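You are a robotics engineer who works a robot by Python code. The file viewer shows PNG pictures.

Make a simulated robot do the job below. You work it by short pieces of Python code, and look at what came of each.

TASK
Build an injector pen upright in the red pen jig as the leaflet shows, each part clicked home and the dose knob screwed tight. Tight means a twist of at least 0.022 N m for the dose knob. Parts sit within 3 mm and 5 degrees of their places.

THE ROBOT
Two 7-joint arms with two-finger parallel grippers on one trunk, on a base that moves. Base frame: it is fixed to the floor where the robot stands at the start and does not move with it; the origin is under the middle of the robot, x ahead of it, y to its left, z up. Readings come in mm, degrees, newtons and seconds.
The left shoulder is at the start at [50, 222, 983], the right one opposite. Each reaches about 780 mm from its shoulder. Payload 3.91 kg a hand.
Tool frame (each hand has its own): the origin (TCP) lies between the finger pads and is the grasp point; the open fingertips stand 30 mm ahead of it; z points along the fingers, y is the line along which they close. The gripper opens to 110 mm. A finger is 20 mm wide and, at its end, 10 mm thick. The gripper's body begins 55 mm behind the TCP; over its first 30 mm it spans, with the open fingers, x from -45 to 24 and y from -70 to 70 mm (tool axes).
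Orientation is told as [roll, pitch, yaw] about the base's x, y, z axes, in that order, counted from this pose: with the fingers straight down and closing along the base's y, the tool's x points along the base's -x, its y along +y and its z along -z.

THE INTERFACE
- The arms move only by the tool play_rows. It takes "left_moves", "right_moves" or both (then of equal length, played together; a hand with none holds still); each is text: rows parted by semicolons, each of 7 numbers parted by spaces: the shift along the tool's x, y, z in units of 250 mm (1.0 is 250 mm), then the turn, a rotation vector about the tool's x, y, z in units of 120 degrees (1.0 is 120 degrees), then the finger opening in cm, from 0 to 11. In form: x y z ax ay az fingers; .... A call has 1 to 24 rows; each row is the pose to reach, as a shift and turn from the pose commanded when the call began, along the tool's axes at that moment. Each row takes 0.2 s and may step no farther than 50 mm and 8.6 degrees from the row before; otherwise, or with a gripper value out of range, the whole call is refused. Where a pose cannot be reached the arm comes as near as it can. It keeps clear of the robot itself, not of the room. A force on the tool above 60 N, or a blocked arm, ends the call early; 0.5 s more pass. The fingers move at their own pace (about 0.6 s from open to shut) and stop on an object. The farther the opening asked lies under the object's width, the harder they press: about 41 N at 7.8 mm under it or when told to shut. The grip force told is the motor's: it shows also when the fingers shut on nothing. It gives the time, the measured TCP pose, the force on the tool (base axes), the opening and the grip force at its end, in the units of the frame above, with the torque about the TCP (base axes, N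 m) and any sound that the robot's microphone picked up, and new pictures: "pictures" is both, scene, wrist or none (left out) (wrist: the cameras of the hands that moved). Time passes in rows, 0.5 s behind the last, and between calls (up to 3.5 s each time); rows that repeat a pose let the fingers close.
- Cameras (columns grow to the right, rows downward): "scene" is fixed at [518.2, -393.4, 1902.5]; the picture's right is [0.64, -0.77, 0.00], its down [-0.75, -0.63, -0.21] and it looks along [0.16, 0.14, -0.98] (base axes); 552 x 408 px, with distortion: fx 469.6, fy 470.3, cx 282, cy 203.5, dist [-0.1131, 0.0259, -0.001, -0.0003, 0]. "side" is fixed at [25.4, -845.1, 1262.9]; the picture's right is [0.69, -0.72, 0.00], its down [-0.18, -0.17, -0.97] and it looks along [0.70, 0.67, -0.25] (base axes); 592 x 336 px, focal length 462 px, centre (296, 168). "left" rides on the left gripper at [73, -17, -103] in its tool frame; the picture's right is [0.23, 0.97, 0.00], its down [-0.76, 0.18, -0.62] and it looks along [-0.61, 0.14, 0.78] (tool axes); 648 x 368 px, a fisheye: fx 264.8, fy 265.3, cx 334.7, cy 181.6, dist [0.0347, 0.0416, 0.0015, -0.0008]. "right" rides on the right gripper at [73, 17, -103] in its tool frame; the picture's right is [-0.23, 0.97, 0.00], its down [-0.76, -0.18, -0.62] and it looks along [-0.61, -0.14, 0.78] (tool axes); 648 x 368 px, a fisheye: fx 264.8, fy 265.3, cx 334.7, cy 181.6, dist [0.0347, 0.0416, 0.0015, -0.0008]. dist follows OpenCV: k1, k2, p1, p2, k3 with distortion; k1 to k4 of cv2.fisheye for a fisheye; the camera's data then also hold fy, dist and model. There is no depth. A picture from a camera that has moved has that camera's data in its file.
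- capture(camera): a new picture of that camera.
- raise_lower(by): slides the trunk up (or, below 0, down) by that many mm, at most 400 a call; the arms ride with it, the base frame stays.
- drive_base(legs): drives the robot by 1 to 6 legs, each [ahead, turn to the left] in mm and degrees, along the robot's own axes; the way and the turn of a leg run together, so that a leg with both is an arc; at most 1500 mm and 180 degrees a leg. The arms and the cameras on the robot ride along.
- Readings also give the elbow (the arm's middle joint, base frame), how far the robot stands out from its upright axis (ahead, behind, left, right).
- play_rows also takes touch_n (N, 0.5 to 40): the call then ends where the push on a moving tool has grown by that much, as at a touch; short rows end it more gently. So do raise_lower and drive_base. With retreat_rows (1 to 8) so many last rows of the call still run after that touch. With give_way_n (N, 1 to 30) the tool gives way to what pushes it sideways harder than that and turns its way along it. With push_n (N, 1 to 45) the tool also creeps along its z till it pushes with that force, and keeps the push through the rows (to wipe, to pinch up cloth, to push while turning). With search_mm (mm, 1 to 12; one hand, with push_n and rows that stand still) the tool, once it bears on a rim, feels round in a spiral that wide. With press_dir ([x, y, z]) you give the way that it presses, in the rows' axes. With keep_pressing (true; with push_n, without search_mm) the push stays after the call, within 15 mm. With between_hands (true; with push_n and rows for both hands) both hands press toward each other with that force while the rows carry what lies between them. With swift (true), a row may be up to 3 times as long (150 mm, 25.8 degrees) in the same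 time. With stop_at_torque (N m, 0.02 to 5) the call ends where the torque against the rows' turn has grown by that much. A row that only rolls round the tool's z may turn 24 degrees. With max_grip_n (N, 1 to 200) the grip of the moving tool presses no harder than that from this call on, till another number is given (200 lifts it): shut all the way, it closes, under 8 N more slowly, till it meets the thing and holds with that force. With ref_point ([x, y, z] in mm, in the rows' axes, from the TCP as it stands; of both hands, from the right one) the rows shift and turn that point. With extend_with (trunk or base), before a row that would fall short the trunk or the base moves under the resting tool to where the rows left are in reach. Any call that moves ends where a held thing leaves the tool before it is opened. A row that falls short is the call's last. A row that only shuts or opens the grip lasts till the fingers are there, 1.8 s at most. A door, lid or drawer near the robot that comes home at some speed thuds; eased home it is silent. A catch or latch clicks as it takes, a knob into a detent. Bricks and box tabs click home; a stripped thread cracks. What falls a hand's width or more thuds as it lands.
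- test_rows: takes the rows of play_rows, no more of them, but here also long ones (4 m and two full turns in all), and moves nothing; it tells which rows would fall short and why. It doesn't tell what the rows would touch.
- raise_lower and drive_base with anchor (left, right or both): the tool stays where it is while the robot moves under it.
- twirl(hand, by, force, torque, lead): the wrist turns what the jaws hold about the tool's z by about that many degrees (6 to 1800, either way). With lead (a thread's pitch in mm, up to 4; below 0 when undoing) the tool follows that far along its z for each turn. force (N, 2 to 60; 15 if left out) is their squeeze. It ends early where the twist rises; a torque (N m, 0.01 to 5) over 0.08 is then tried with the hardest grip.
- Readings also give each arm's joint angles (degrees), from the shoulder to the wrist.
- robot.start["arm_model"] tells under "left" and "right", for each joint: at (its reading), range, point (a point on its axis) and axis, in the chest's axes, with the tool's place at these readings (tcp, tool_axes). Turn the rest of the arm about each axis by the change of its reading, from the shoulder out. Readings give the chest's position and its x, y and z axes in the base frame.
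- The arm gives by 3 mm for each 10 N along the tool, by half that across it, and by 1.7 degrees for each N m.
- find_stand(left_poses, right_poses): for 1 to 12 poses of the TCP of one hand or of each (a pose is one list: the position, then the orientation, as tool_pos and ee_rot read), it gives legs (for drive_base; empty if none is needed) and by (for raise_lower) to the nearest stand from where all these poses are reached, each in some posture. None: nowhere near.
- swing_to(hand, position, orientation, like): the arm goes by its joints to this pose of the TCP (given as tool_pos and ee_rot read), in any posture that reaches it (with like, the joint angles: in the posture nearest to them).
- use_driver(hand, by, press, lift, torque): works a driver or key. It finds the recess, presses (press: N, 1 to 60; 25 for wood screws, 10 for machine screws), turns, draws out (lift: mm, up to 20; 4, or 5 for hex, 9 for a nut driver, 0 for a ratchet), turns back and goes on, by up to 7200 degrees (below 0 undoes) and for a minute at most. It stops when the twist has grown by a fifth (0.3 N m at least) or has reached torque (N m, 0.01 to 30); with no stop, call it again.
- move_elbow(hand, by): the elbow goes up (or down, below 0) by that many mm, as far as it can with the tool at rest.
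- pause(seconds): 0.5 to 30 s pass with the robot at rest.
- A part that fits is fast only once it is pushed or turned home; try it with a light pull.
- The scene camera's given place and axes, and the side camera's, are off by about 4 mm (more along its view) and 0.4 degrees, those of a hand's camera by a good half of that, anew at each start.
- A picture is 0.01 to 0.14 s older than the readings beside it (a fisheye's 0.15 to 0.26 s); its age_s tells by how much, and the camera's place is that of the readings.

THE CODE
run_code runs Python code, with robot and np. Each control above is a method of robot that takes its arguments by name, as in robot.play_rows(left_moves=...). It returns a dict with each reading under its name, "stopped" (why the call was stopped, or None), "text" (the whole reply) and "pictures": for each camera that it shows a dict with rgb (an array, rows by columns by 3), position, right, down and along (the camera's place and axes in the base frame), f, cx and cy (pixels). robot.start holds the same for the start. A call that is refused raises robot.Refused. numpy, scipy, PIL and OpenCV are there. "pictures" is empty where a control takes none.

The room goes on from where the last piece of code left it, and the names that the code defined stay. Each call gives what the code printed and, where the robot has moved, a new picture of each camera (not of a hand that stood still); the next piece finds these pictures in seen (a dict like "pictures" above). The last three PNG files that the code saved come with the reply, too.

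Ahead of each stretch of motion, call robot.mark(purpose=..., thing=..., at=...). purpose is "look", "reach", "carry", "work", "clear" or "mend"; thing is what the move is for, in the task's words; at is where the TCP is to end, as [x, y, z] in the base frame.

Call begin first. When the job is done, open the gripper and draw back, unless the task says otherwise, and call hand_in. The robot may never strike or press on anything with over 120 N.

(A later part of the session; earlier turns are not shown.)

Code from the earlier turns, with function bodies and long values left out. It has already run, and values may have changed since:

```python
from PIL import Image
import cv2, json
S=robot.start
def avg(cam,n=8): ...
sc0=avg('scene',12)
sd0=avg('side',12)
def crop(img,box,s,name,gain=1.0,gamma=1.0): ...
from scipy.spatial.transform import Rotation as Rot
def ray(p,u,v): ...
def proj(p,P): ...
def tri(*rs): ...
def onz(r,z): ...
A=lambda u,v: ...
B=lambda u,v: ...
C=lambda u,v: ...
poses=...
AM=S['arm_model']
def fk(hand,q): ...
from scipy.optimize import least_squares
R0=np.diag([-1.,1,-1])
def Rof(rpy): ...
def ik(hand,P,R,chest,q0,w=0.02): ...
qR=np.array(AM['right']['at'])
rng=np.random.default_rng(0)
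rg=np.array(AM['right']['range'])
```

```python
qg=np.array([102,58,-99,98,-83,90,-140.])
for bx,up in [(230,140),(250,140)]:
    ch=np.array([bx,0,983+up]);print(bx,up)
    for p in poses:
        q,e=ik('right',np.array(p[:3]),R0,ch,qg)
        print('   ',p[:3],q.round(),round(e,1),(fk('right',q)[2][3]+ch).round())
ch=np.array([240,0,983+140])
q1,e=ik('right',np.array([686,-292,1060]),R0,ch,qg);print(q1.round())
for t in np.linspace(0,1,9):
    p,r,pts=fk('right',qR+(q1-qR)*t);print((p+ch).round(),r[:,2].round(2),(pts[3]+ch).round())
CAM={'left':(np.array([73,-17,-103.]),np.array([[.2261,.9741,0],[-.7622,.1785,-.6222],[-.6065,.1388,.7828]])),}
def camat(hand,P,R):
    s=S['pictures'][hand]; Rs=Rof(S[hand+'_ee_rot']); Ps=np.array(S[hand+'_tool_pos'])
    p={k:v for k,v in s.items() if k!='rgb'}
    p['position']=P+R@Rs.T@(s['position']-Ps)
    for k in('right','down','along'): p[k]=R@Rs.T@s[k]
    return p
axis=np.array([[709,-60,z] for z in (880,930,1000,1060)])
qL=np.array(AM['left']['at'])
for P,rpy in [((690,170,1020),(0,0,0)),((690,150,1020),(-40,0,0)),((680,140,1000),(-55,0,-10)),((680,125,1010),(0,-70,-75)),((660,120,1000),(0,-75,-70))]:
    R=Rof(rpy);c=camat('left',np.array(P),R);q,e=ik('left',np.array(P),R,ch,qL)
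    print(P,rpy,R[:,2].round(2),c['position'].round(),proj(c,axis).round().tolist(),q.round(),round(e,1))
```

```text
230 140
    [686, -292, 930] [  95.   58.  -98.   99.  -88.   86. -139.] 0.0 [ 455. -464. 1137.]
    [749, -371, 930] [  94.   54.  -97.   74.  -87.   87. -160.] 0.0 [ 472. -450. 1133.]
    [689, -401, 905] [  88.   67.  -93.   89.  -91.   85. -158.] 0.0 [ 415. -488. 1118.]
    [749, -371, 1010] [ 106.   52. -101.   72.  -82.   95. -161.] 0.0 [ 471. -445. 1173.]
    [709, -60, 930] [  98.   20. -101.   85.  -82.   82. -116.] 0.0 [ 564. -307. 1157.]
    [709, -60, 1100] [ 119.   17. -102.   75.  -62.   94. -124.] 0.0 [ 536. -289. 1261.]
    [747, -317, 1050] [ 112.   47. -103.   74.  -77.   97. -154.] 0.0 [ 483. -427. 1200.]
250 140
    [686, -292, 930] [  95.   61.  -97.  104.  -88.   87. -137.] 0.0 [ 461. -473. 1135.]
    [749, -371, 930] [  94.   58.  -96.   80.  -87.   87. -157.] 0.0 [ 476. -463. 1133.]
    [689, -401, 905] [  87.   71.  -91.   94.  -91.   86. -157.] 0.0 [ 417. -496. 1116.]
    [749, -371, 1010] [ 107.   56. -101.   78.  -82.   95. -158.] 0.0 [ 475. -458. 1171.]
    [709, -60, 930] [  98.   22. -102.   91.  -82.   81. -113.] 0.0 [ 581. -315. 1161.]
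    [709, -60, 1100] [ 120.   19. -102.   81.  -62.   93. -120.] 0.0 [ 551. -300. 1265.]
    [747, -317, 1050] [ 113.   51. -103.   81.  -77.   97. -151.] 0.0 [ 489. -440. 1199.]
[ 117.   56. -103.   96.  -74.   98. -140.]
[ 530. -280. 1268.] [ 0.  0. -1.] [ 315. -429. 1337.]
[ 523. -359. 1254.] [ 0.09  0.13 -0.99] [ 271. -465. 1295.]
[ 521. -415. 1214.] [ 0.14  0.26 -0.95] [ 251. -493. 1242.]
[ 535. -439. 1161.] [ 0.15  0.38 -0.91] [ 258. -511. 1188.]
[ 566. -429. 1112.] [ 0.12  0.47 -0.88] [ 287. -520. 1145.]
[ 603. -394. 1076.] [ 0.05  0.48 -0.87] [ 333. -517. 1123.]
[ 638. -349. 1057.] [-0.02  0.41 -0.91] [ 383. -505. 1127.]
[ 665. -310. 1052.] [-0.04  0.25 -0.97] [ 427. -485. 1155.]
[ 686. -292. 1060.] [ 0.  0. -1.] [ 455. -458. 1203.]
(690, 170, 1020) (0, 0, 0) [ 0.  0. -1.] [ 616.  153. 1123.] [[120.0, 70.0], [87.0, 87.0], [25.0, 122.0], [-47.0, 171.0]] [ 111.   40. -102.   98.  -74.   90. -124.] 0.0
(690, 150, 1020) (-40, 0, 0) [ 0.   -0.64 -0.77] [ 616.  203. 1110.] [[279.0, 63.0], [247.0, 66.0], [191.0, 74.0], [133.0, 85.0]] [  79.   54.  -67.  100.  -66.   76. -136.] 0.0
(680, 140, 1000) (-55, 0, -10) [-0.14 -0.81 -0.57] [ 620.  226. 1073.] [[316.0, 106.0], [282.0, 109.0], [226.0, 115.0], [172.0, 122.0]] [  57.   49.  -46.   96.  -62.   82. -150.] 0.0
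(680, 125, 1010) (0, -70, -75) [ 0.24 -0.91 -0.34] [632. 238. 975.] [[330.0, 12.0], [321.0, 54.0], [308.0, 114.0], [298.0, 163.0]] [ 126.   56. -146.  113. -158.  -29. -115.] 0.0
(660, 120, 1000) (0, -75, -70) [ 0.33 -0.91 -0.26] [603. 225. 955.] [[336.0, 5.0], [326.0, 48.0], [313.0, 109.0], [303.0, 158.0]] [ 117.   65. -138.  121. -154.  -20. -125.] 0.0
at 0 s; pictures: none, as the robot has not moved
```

```python
from scipy.spatial.transform import Slerp
last=dict(S)
def upd(r,show=True):
    global last
    last=r
    if show:
        print('\n'.join(l for l in r['text'].split('\n') if not any(l.startswith(s) for s in('left_','stands','chest axes','right_elbow','trunk travel','robot x','chest pos'))))
    return r
def pose(hand): return np.array(last[hand+'_tool_pos'],float),Rof(last[hand+'_ee_rot'])
def mkrows(P0,Rs,Ps,Rr,gs):
    out=[]
    for P,R,g in zip(Ps,Rr,gs):
        d=Rs.T@(P-P0)/250; w=np.degrees(Rot.from_matrix(Rs.T@R).as_rotvec())/120
        out.append(' '.join('%.5f'%x for x in (*d,*w))+' %.2f'%(g/10))
    return '; '.join(out)
def path(P0,wps,blend=25):
    pts=[np.array(P0,float)]+[np.array(w,float) for w in wps]; out=[pts[0]]
    for i in range(1,len(pts)-1):
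        a,b,c=pts[i-1],pts[i],pts[i+1]
        bl=blend[i-1] if hasattr(blend,'__len__') else blend
        r1=min(bl,np.linalg.norm(b-a)*(.98 if i==1 else .5)); r2=min(bl,np.linalg.norm(c-b)*(.98 if i==len(pts)-2 else .5))
        s=b+(a-b)/np.linalg.norm(a-b)*r1; e=b+(c-b)/np.linalg.norm(c-b)*r2
        for t in np.linspace(0,1,20): out.append((1-t)**2*s+2*t*(1-t)*b+t*t*e)
    out.append(pts[-1]); return np.array(out)
def plan(hand,wps,rpy=None,g=None,blend=25,vmax=42,n=None,P0=None,Rs=None,gfrom=0.0,g0=None):
    p,r=pose(hand); P0=p if P0 is None else np.array(P0,float); Rs=r if Rs is None else Rs
    R1=Rs if rpy is None else Rof(rpy)
    c=path(P0,wps,blend); s=np.r_[0,np.cumsum(np.linalg.norm(np.diff(c,axis=0),axis=1))]
    ang=np.degrees(Rot.from_matrix(Rs.T@R1).magnitude())
    if n is None: n=int(max(2,np.ceil(s[-1]/vmax*1.35),np.ceil(ang/8.3*1.35)))
    n=min(n,24)
    tm=(np.arange(n)+.5)/n; v=np.minimum(1,np.minimum(tm,1-tm)/.25+.05); u=np.cumsum(v)/v.sum()
    Ps=np.stack([np.interp(u*s[-1],s,c[:,k]) for k in range(3)],1)
    Rr=Slerp([0,1],Rot.from_matrix([Rs,R1]))(np.clip(u,0,1)).as_matrix()
    gs=[g if (x>=gfrom or g0 is None) else g0 for x in u]
    return mkrows(P0,Rs,Ps,Rr,gs)
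robot.mark(purpose='reach',thing='pen cap on the parts tray (take a stand at the bench)',at=[531,-281,1268])
r=upd(robot.raise_lower(by=140))
r=robot.drive_base(legs=[[240,0]]); last=r; print(r['text'])
```

```text
clock: 2.3
right_tool_pos: [291.1, -280.4, 1267.6]
right_ee_rot: [0.0, 0.0, 0.1]
right_force: [0.1, 0.2, -0.3]
right_moment: [-0.04, 0.01, 0.01]
right_grip_width: 109.8
right_finger_force: 0.0
right_joint angles: [-2.7, 133.5, 43.4, 97.2, -37.1, 111.9, -142.8]
clock: 3.9
left_tool_pos: [650.0, -19.2, 1291.1]
left_ee_rot: [-0.1, 0.1, 0.2]
left_force: [1.4, 0.3, -0.7]
left_moment: [0.02, 0.06, 0.01]
left_grip_width: 110.1
left_finger_force: 0.0
left_joint angles: [140.2, -5.1, -101.6, 42.7, -42.7, 115.4, -126.3]
left_elbow: [484.8, 178.0, 1345.5]
right_tool_pos: [536.7, -279.7, 1266.7]
right_ee_rot: [0.0, 0.2, 0.1]
right_force: [1.2, 0.4, -0.3]
right_moment: [0.02, 0.13, -0.01]
right_grip_width: 109.8
right_finger_force: 0.2
right_joint angles: [-2.8, 133.6, 43.4, 97.1, -37.0, 112.0, -142.9]
right_elbow: [320.7, -427.8, 1336.9]
trunk travel left (down, up): [-364.0, 119.0]
robot x, y, heading: [241.6, -1.2, 0.1]
stands out: [454.0, 293.0, 293.0, 503.0]
chest position: [245.4, 0.3, 1121.1]
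chest axes: [[1.0, 0.0015, -0.0028], [-0.0015, 1.0, 0.0], [0.0028, 0.0, 1.0]]
at 4 s; pictures: scene, right, left, side
```

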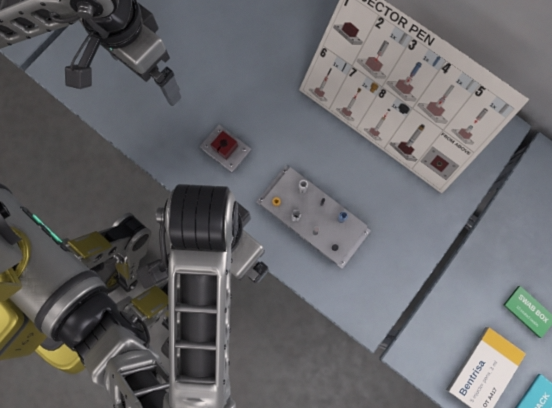

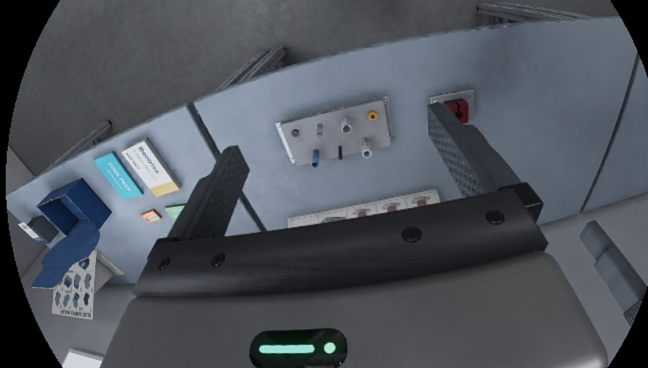

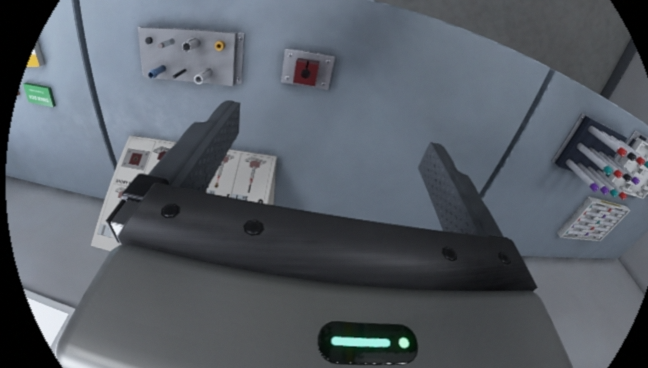

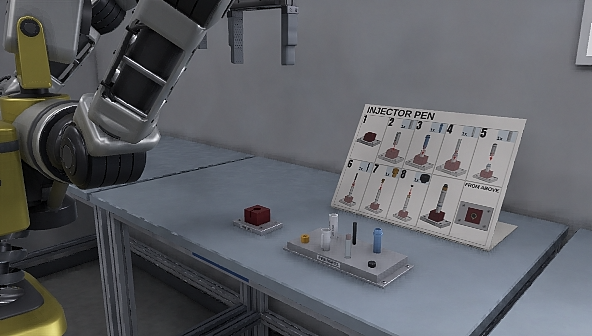

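```python
V={}
V['r0']=avg('right',6); V['l0']=avg('left',6)
for k in('r0','l0'): print({a:b for a,b in V[k].items() if a in('position','along','right')})
rows=plan('left',[(700,140,1020)],rpy=(-40,0,0),g=110)
print(robot.test_rows(left_moves=rows)['text'])
robot.mark(purpose='clear',thing='left hand out of the way, beside the pen jig',at=[700,140,1020])
r=robot.play_rows(left_moves=rows); last=r; print(r['text'])
```

```text
{'position': array([ 465.3, -262.2, 1371.2]), 'right': array([ 2.255e-01,  9.742e-01, -7.000e-04]), 'along': array([ 0.6036, -0.1403, -0.7848])}
{'position': array([ 576.3,  -36. , 1393.2]), 'right': array([-2.283e-01,  9.736e-01,  3.000e-04]), 'along': array([ 0.6038,  0.1418, -0.7844])}
every row is in reach
clock: 6.6
left_tool_pos: [697.0, 139.8, 1022.2]
left_ee_rot: [-39.8, -0.1, -0.1]
left_force: [0.4, 0.1, -0.3]
left_moment: [-0.01, -0.03, 0.0]
left_grip_width: 110.1
left_finger_force: 0.0
left_joint angles: [107.2, 53.3, -104.4, 99.6, -48.9, 61.4, -144.1]
left_elbow: [479.3, 449.0, 1175.2]
right_tool_pos: [533.9, -279.8, 1269.0]
right_ee_rot: [0.0, 0.0, 0.2]
right_force: [-1.1, 0.5, 0.2]
right_moment: [-0.03, -0.03, -0.01]
right_grip_width: 109.8
right_finger_force: 0.0
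right_joint angles: [-2.7, 133.4, 43.4, 97.4, -37.1, 111.8, -142.8]
right_elbow: [318.7, -428.0, 1337.2]
left joints allow a turn about the tool's z of: [30.0, -340.0]
trunk travel left (down, up): [-364.0, 119.0]
robot x, y, heading: [241.8, -1.2, 0.1]
stands out: [503.0, 293.0, 517.0, 504.0]
chest position: [242.5, 0.5, 1123.7]
chest axes: [[1.0, 0.0014, 0.0001], [-0.0014, 1.0, 0.0], [-0.0001, 0.0, 1.0]]
at 7 s; pictures: scene, left, side
```

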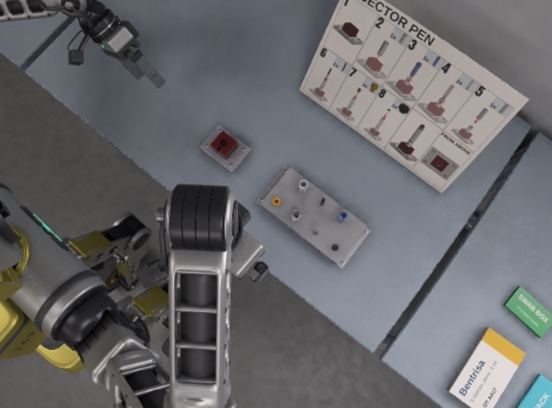

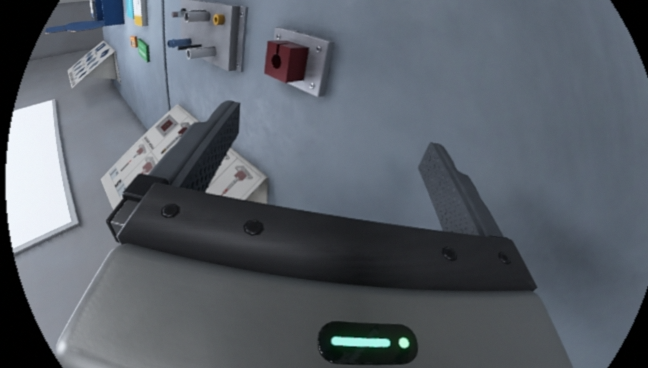

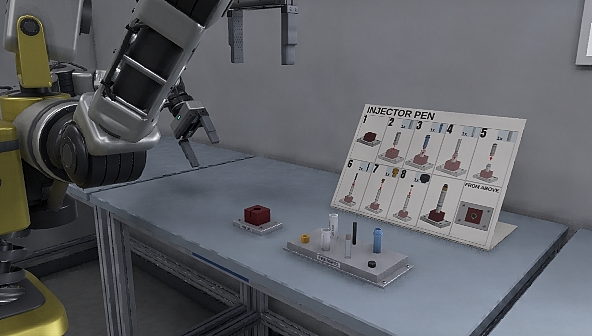

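```python
V['r0']=avg('right',6); V['l1']=avg('left',8)
q1,e=ik('right',np.array([686,-292,1020]),R0,np.array([242.5,.5,1123.7]),qg);print(q1.round())
robot.mark(purpose='reach',thing='white pen cap',at=[686,-292,1020])
r=upd(robot.swing_to(hand='right',position=[686,-292,1020],orientation=[0,0,1.8],like=[float(x) for x in q1]))
V['r1']=avg('right',8)
crop(V['r1']['rgb'],(220,30,440,200),6,'a.png',1.3)
```

```text
[ 111.   58. -101.  100.  -78.   95. -139.]
clock: 11.2
right_tool_pos: [686.3, -292.5, 1019.9]
right_ee_rot: [0.1, 0.2, 1.9]
right_force: [0.0, 0.0, -0.7]
right_moment: [0.02, -0.01, 0.02]
right_grip_width: 109.8
right_finger_force: 0.0
right_joint angles: [108.8, 58.5, -97.7, 99.4, -78.7, 96.6, -140.9]
at 11 s; pictures: scene, right, side, a.png
```

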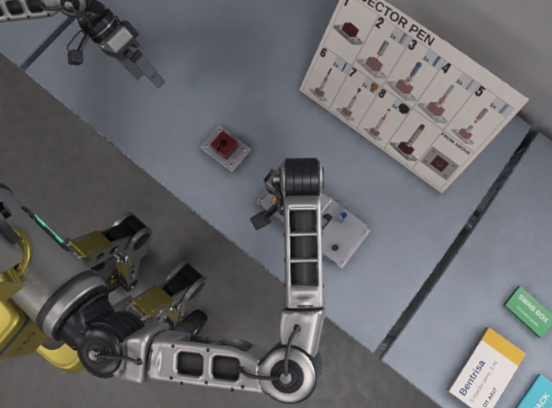

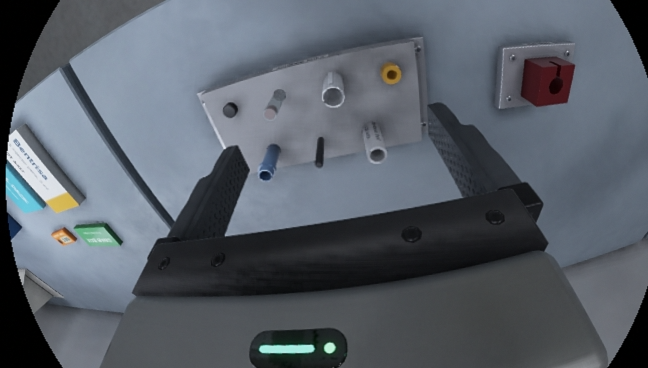

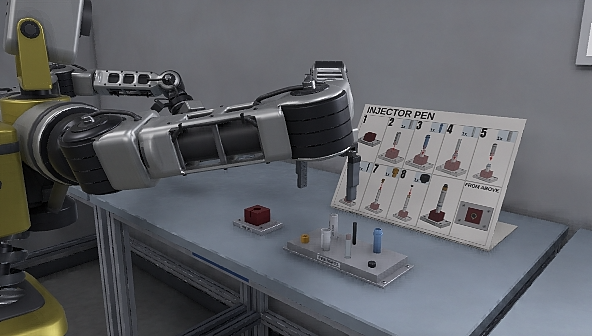

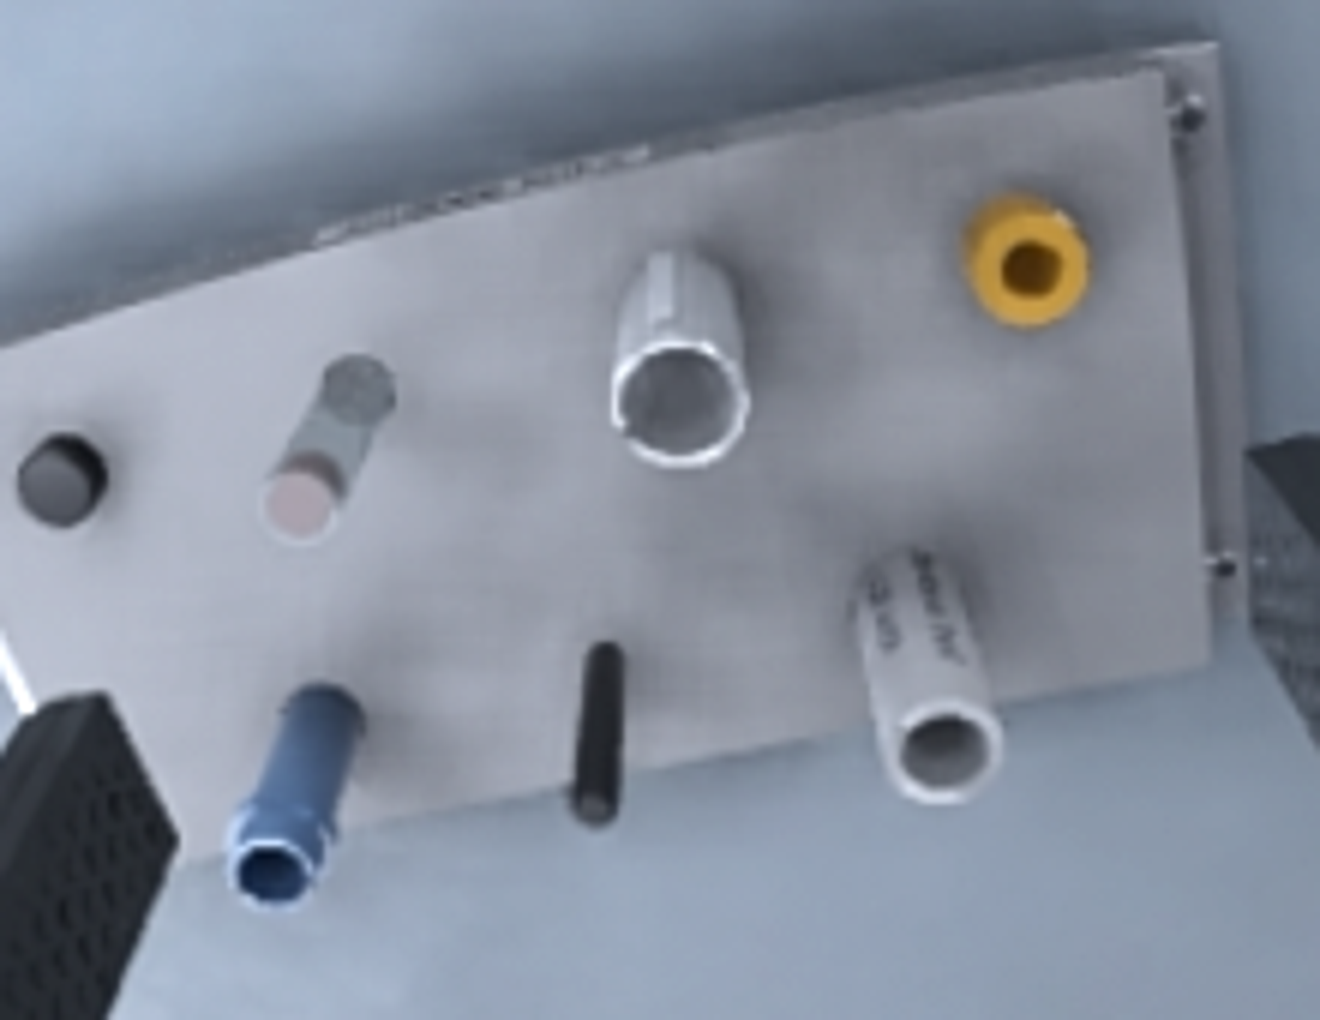

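```python
from PIL import ImageDraw
def ortho(p,cx,cy,z,half=20,s=12,gain=1.3,grid=5):
    n=int(2*half*s); a=(np.arange(n)+.5)/s-half
    # picture: up=+x, left=+y
    Y,X=np.meshgrid(cy-a,cx-a)
    uv=proj(p,np.stack([X.ravel(),Y.ravel(),np.full(X.size,z)],1)).astype(np.float32)
    im=cv2.remap(p['rgb'],uv[:,0].reshape(n,n),uv[:,1].reshape(n,n),cv2.INTER_CUBIC)
    im=Image.fromarray(np.clip(im*float(gain),0,255).astype(np.uint8)); d=ImageDraw.Draw(im)
    if grid:
        for k in np.arange(-half,half+1,grid):
            t=(k+half)*s; d.line([(t,0),(t,8)],fill='yellow'); d.line([(0,t),(8,t)],fill='yellow')
        c=n/2; d.line([(c-8,c),(c+8,c)],fill='lime'); d.line([(c,c-8),(c,c+8)],fill='lime')
    return im
def sheet(ims,cols,name):
    w=max(i.width for i in ims);h=max(i.height for i in ims); rows=-(-len(ims)//cols)
    o=Image.new('RGB',(w*cols,h*rows))
    for k,i in enumerate(ims): o.paste(i,((k%cols)*w,(k//cols)*h))
    o.save(name)
def zoom(p,box,s,marks=None,gain=1.3,gamma=1.0):
    a=(np.clip(((p['rgb']/255.)**gamma)*gain,0,1)*255).astype(np.uint8)
    im=Image.fromarray(a).crop(box); im=im.resize((int(im.width*s),int(im.height*s)),Image.BICUBIC); d=ImageDraw.Draw(im)
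    if marks is not None:
        for u,v in proj(p,marks):
            x,y=(u+.5-box[0])*s,(v+.5-box[1])*s; d.ellipse([x-2,y-2,x+2,y+2],fill='red')
    return im
P,R=pose('right')
tips=[P+R@np.array([x,y,z]) for x in(-10,10) for y in(-65,-55,55,65) for z in (30,)]
print(proj(V['r1'],tips).round(1))
sheet([zoom(V['r1'],(200,130,270,200),9,tips,1.6,.7),zoom(V['r1'],(410,85,480,155),9,tips,1.6,.7)],2,'a.png')
G={'cap':(685.7,-291.7,916.7),'blue':(749.3,-371.4,922.4),'cart':(687.3,-345.8,921.4),'body':(744.5,-262.6,924.7),'rod':(746.9,-316.8,921.8),'knob':(684,-236.7,888.7),'button':(689.1,-400.8,881),'jig':(708.6,-59.8,898)}
sheet([ortho(V['r1'],*g,half=20,s=9) for g in G.values()],4,'b.png')
sheet([zoom(V['r1'],(490,30,590,120),7,gain=1.5,gamma=.7),zoom(V['l1'],(250,15,350,105),7,gain=1.5,gamma=.7)],2,'c.png')
```

```text
[[239.5 171.7]
 [253.  168.7]
 [428.  134.3]
 [443.9 131.5]
 [226.3 146.2]
 [240.3 142.5]
 [426.4 103.1]
 [443.4 100.4]]
at 11 s; pictures: a.png, b.png, c.png
```

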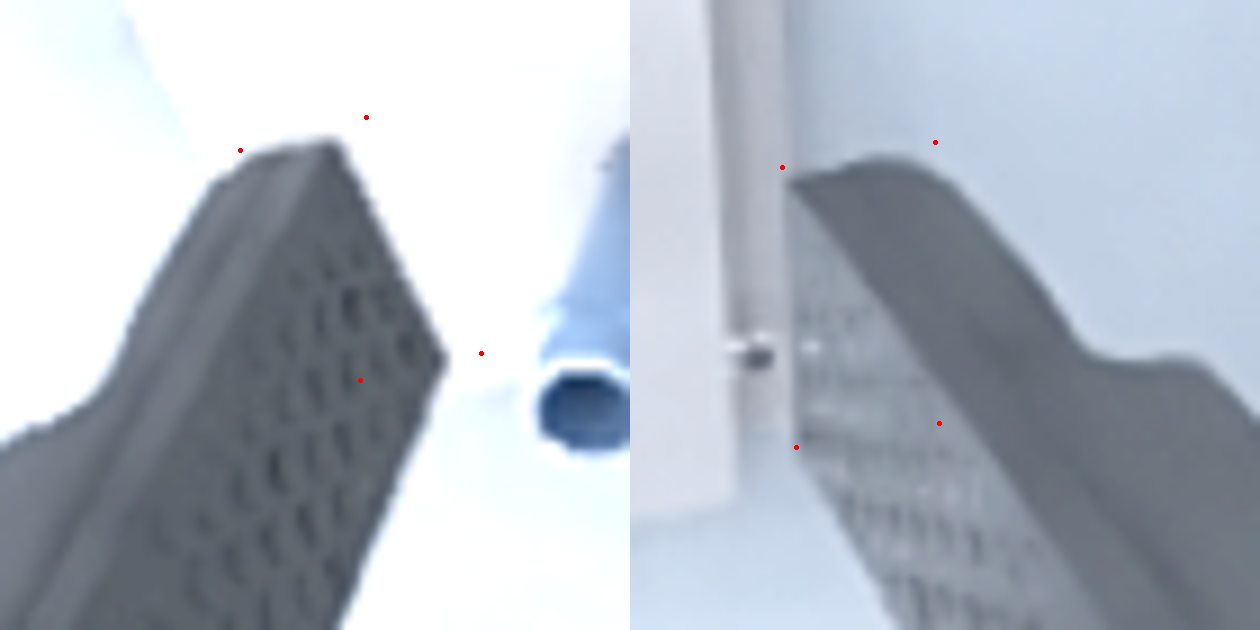

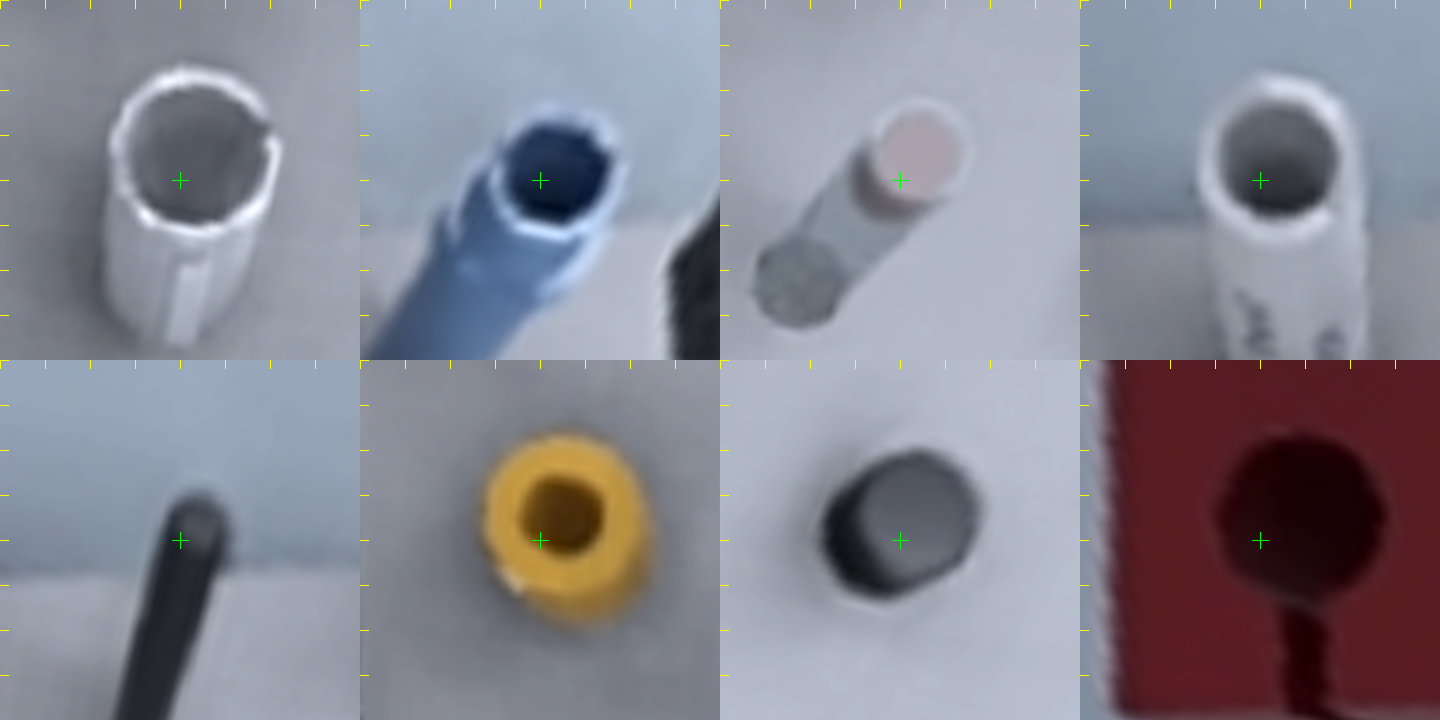

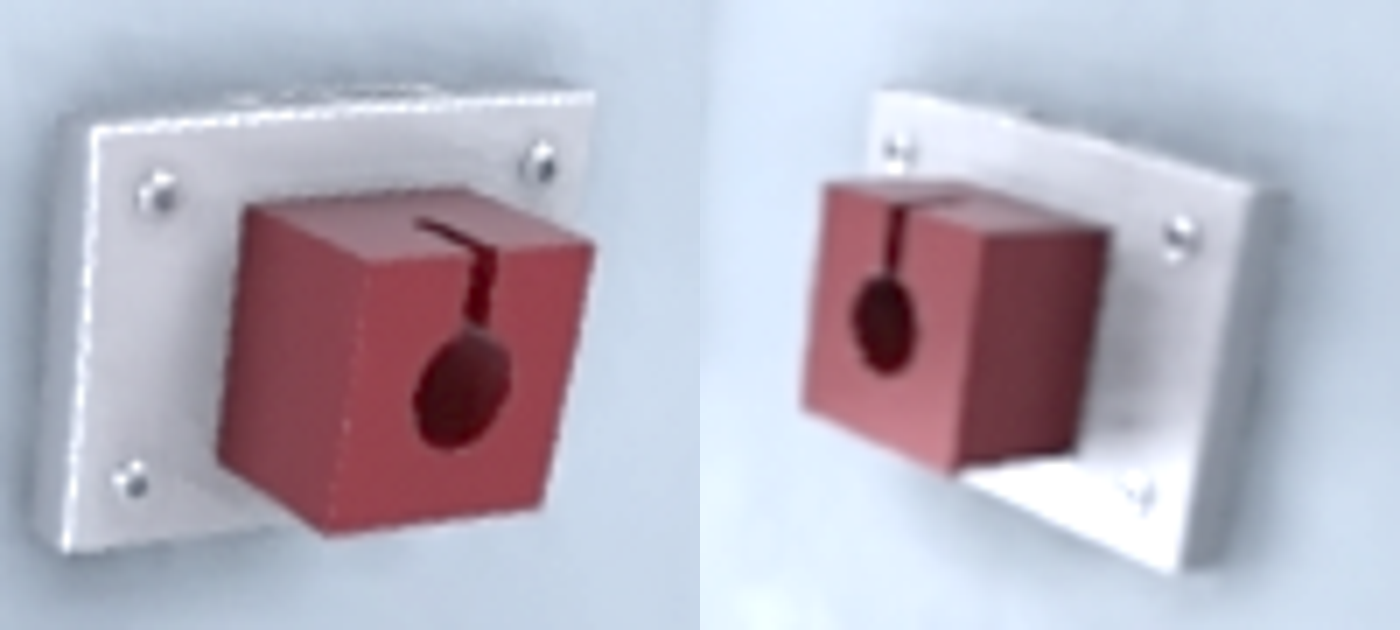

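```python
CMD={'P':np.array([686,-292,1020.]),'R':Rof([0,0,1.8])}
YAW=1.8
def go(wps,g,rpy=None,show=True,hold=0,use_cmd=True,pk={},**kw):
    rpy=(0,0,YAW) if rpy is None else rpy
    P0,Rs=(CMD['P'],CMD['R']) if use_cmd else pose('right')
    rows=plan('right',wps,rpy=rpy,g=g,P0=P0,Rs=Rs,**pk)
    if hold: rows+=('; '+rows.split('; ')[-1])*hold
    r=upd(robot.play_rows(right_moves=rows,**kw),show)
    if r['stopped'] or kw.get('push_n'):
        CMD['P'],CMD['R']=pose('right')
    else:
        CMD['P'],CMD['R']=np.array(wps[-1],float),Rof(rpy)
    return r
robot.mark(purpose='reach',thing='white pen cap',at=[688,-293,929])
r=go([(688,-293,956)],40,pk=dict(n=5))
V['r2']=avg('right',8)
P,R=pose('right');w=last['right_grip_width']/2
tips=[P+R@np.array([x,y,30]) for x in(-10,10) for y in(-w,w)]
zoom(V['r2'],(270,90,400,190),10,tips,1.4,.8).save('a.png')
sheet([ortho(V['r2'],*g,half=20,s=9) for g in G.values()],4,'b.png')
```

```text
clock: 12.6
right_tool_pos: [688.8, -293.0, 957.2]
right_ee_rot: [0.0, 0.2, 1.9]
right_force: [-0.4, -0.1, -0.3]
right_moment: [0.0, 0.01, -0.03]
right_grip_width: 39.9
right_finger_force: 0.2
right_joint angles: [101.5, 59.6, -99.9, 101.3, -84.1, 88.9, -140.7]
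right joints allow a turn about the tool's z of: [310.0, -30.0]
at 13 s; pictures: scene, right, side, a.png, b.png
```

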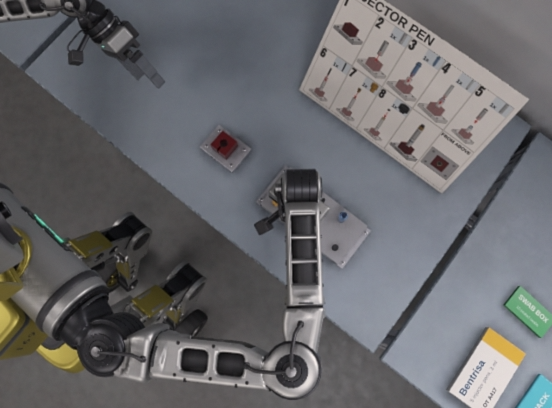

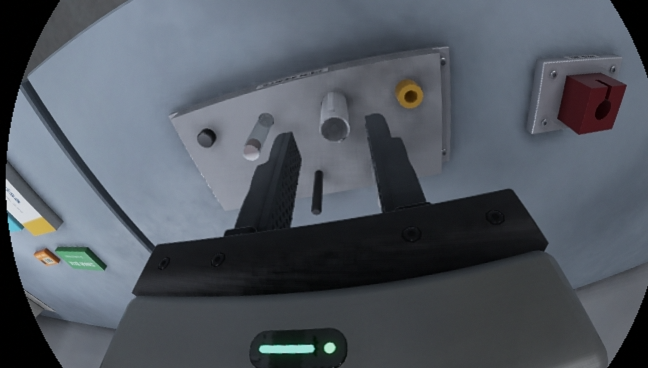

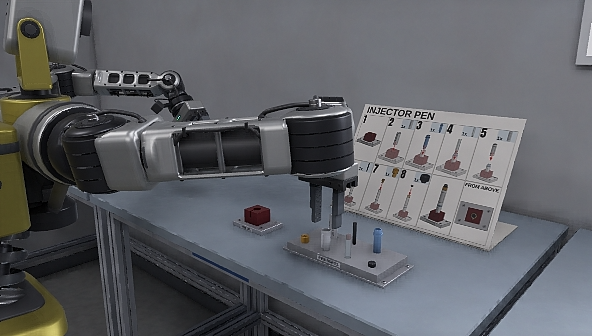

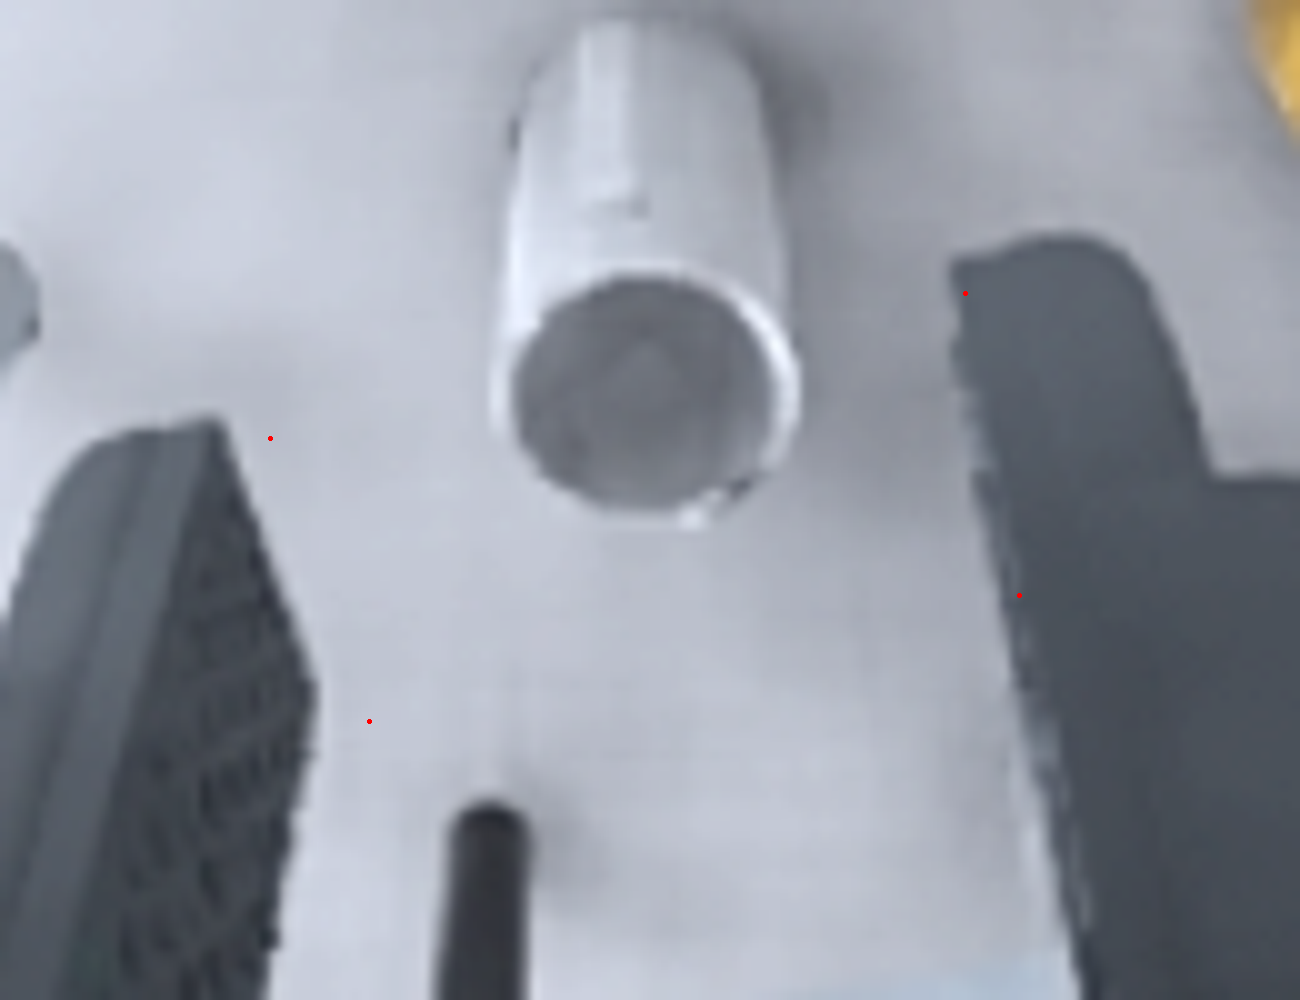

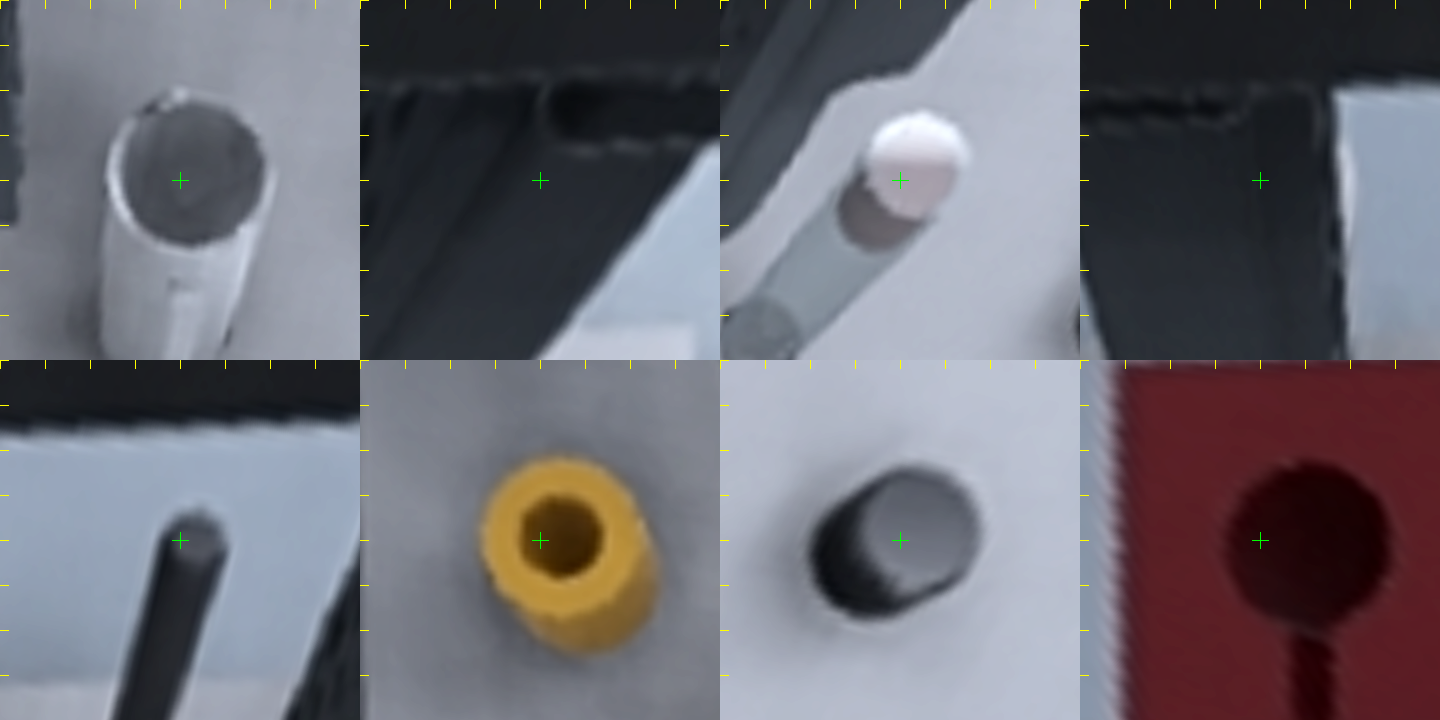

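```python
c=robot.capture(camera='right');print(c.keys())
def mount(p,P,R):
    return (R.T@(p['position']-P)).round(2),(R.T@p['along']).round(4),(R.T@p['right']).round(4)
print('start',mount(S['pictures']['right'],np.array(S['right_tool_pos']),Rof(S['right_ee_rot'])))
print('r1',mount(V['r1'],np.array([686.3,-292.5,1019.9]),Rof([.1,.2,1.9])))
print('r2',mount(V['r2'],P,R))
for p in (V['r2'],seen['right'],c['pictures']['right']): print(p['position'],p['along'],p['right'])
print(last['text'])
```

```text
dict_keys(['stopped', 'text', 'taken', 'pictures'])
start (array([  71.57,   18.22, -103.7 ]), array([-0.6076, -0.1405,  0.7818]), array([-0.2274,  0.9738, -0.0017]))
r1 (array([  71.74,   17.26, -103.62]), array([-0.6078, -0.1395,  0.7818]), array([-0.2267,  0.9739, -0.0025]))
r2 (array([  74.24,   16.96, -102.74]), array([-0.6077, -0.1392,  0.7818]), array([-0.2245,  0.9745, -0.001 ]))
[ 614.4 -278.5 1060.2] [ 0.6093 -0.1191 -0.7839] [1.921e-01 9.814e-01 2.000e-04]
[ 614.4 -278.5 1060.2] [ 0.6093 -0.1191 -0.7839] [1.921e-01 9.814e-01 2.000e-04]
[ 614.4 -278.5 1060.2] [ 0.6093 -0.1191 -0.7839] [1.921e-01 9.814e-01 2.000e-04]
clock: 12.6
left_tool_pos: [696.5, 140.1, 1022.0]
left_ee_rot: [-39.8, -0.1, -0.1]
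left_force: [-0.4, 0.2, -0.2]
left_moment: [0.03, 0.02, 0.06]
left_grip_width: 110.1
left_finger_force: 0.1
left_joint angles: [108.1, 53.3, -105.0, 99.6, -48.3, 61.5, -144.2]
left_elbow: [479.4, 452.2, 1176.9]
right_tool_pos: [688.8, -293.0, 957.2]
right_ee_rot: [0.0, 0.2, 1.9]
right_force: [-0.4, -0.1, -0.3]
right_moment: [0.0, 0.01, -0.03]
right_grip_width: 39.9
right_finger_force: 0.2
right_joint angles: [101.5, 59.6, -99.9, 101.3, -84.1, 88.9, -140.7]
right_elbow: [460.6, -467.3, 1152.1]
right joints allow a turn about the tool's z of: [310.0, -30.0]
trunk travel left (down, up): [-364.0, 119.0]
robot x, y, heading: [241.8, -1.2, 0.1]
stands out: [502.0, 293.0, 518.0, 535.0]
chest position: [242.8, -0.4, 1119.7]
chest axes: [[1.0, 0.0014, 0.0], [-0.0014, 1.0, 0.0], [0.0, 0.0, 1.0]]
at 13 s; pictures: none, as the robot has not moved
```

```python
from scipy.ndimage import map_coordinates, gaussian_filter
from scipy.optimize import minimize
def ringfit(p,c0,r,sign=0,rng=5,d=None,arc=(0,360),fit_r=False):
    img=p['rgb'].astype(float); z=c0[2]
    dist=np.linalg.norm(np.array(c0)-p['position']); d=d or max(.5,.75*dist/p['f'])
    th=np.radians(np.linspace(arc[0],arc[1],48,endpoint=False)); cs=np.stack([np.cos(th),np.sin(th),0*th],1)
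    def samp(c,rr):
        uv=proj(p,np.array([c[0],c[1],z])+rr*cs)
        return np.stack([map_coordinates(img[...,k],[uv[:,1],uv[:,0]],order=1,mode='nearest') for k in range(3)],1)
    def sc(c):
        rr=c[2] if len(c)>2 else r
        df=samp(c,rr+d)-samp(c,rr-d)
        v=np.linalg.norm(df,axis=1) if sign==0 else sign*df.mean(1)
        return -np.mean(np.sign(v)*np.sqrt(np.abs(v)+4))
    best=min(((sc((c0[0]+a,c0[1]+b)),c0[0]+a,c0[1]+b) for a in np.arange(-rng,rng+.1,1) for b in np.arange(-rng,rng+.1,1)))
    x0=np.array(best[1:]+((r,) if fit_r else ()))
    s=minimize(sc,x0,method='Nelder-Mead',options=dict(xatol=.01,fatol=1e-4,initial_simplex=np.vstack([x0,x0+np.eye(len(x0))*.5])))
    return np.array([s.x[0],s.x[1],z]),(s.x[2] if fit_r else r),-s.fun
RAD={'cap':(7.7,1),'blue':(5.9,1),'cart':(5.3,0),'body':(6.6,1),'rod':(3.3,0),'knob':(4.6,1),'button':(6.6,0),'jig':(9.2,1)}
V['scene']=sc0;V['side']=sd0
use={'r2':['cap','cart','knob','button','jig'],'r1':['cap','blue','cart','body','knob','button','jig'],'r0':['cap','blue','body','knob','jig'],'l0':['cap','blue','body','knob','jig'],'l1':['jig'],'scene':['cap','blue','body','knob','jig']}
OBS=[];ims=[]
def drawring(im,g,c,r,half,s):
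    d=ImageDraw.Draw(im);x=(g[1]-c[1]+half)*s;y=(g[0]-c[0]+half)*s;d.ellipse([x-r*s,y-r*s,x+r*s,y+r*s],outline='red')
for v,ks in use.items():
    for k in ks:
        c,rr,q=ringfit(V[v],G[k],*RAD[k],rng=7 if v in('r0','l0','l1') or k=='jig' else 4,fit_r=v in('r1','r2'))
        print(v,k,c.round(1),round(rr,2),round(q,1)); OBS.append((v,k,proj(V[v],c)[0],.25))
        im=ortho(V[v],*G[k],half=18,s=6,gain=1.4);drawring(im,G[k],c,rr,18,6);ImageDraw.Draw(im).text((12,12),v+' '+k,fill='lime');ims.append(im)
sheet(ims,7,'a.png')
sheet([zoom(V['r2'],(520,45,640,150),7,gain=1.6,gamma=.7),zoom(V['l0'],(270,35,350,100),9,gain=1.6,gamma=.7)],2,'b.png')
```

```text
r2 cap [ 686.2 -293.1  916.7] 7.98 6.6
r2 cart [ 689.  -347.6  921.4] 5.63 6.7
r2 knob [ 684.3 -239.1  888.7] 4.56 6.9
r2 button [ 690.2 -402.8  881. ] 7.23 8.2
r2 jig [708.  -65.2 898. ] 9.05 4.9
r1 cap [ 688.4 -293.6  916.7] 7.81 8.1
r1 blue [ 749.9 -373.2  922.4] 5.66 8.7
r1 cart [ 683.  -341.1  921.4] 5.4 5.7
r1 body [ 746.7 -264.6  924.7] 6.55 7.6
r1 knob [ 686.7 -239.2  888.7] 4.49 7.1
r1 button [ 691.9 -402.7  881. ] 7.21 8.4
r1 jig [711.2 -64.4 898. ] 9.05 4.8
r0 cap [ 687.5 -294.1  916.7] 7.7 7.3
r0 blue [ 750.3 -373.7  922.4] 5.9 7.7
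r0 body [ 746.  -265.6  924.7] 6.6 6.5
r0 knob [ 685.5 -239.2  888.7] 4.6 7.8
r0 jig [710.4 -62.1 898. ] 9.2 4.6
l0 cap [ 696.4 -289.9  916.7] 7.7 7.7
l0 blue [ 758.5 -370.7  922.4] 5.9 7.8
l0 body [ 754.6 -261.   924.7] 6.6 7.8
l0 knob [ 690.7 -224.1  888.7] 4.6 5.1
l0 jig [718.6 -59.4 898. ] 9.2 4.0
l1 jig [709.8 -53.1 898. ] 9.2 5.2
scene cap [ 685.1 -292.8  916.7] 7.7 6.0
scene blue [ 748.4 -372.2  922.4] 5.9 6.8
scene body [ 744.4 -263.2  924.7] 6.6 7.8
scene knob [ 683.9 -237.4  888.7] 4.6 7.4
scene jig [708.8 -60.3 898. ] 9.2 4.1
at 13 s; pictures: a.png, b.png
```

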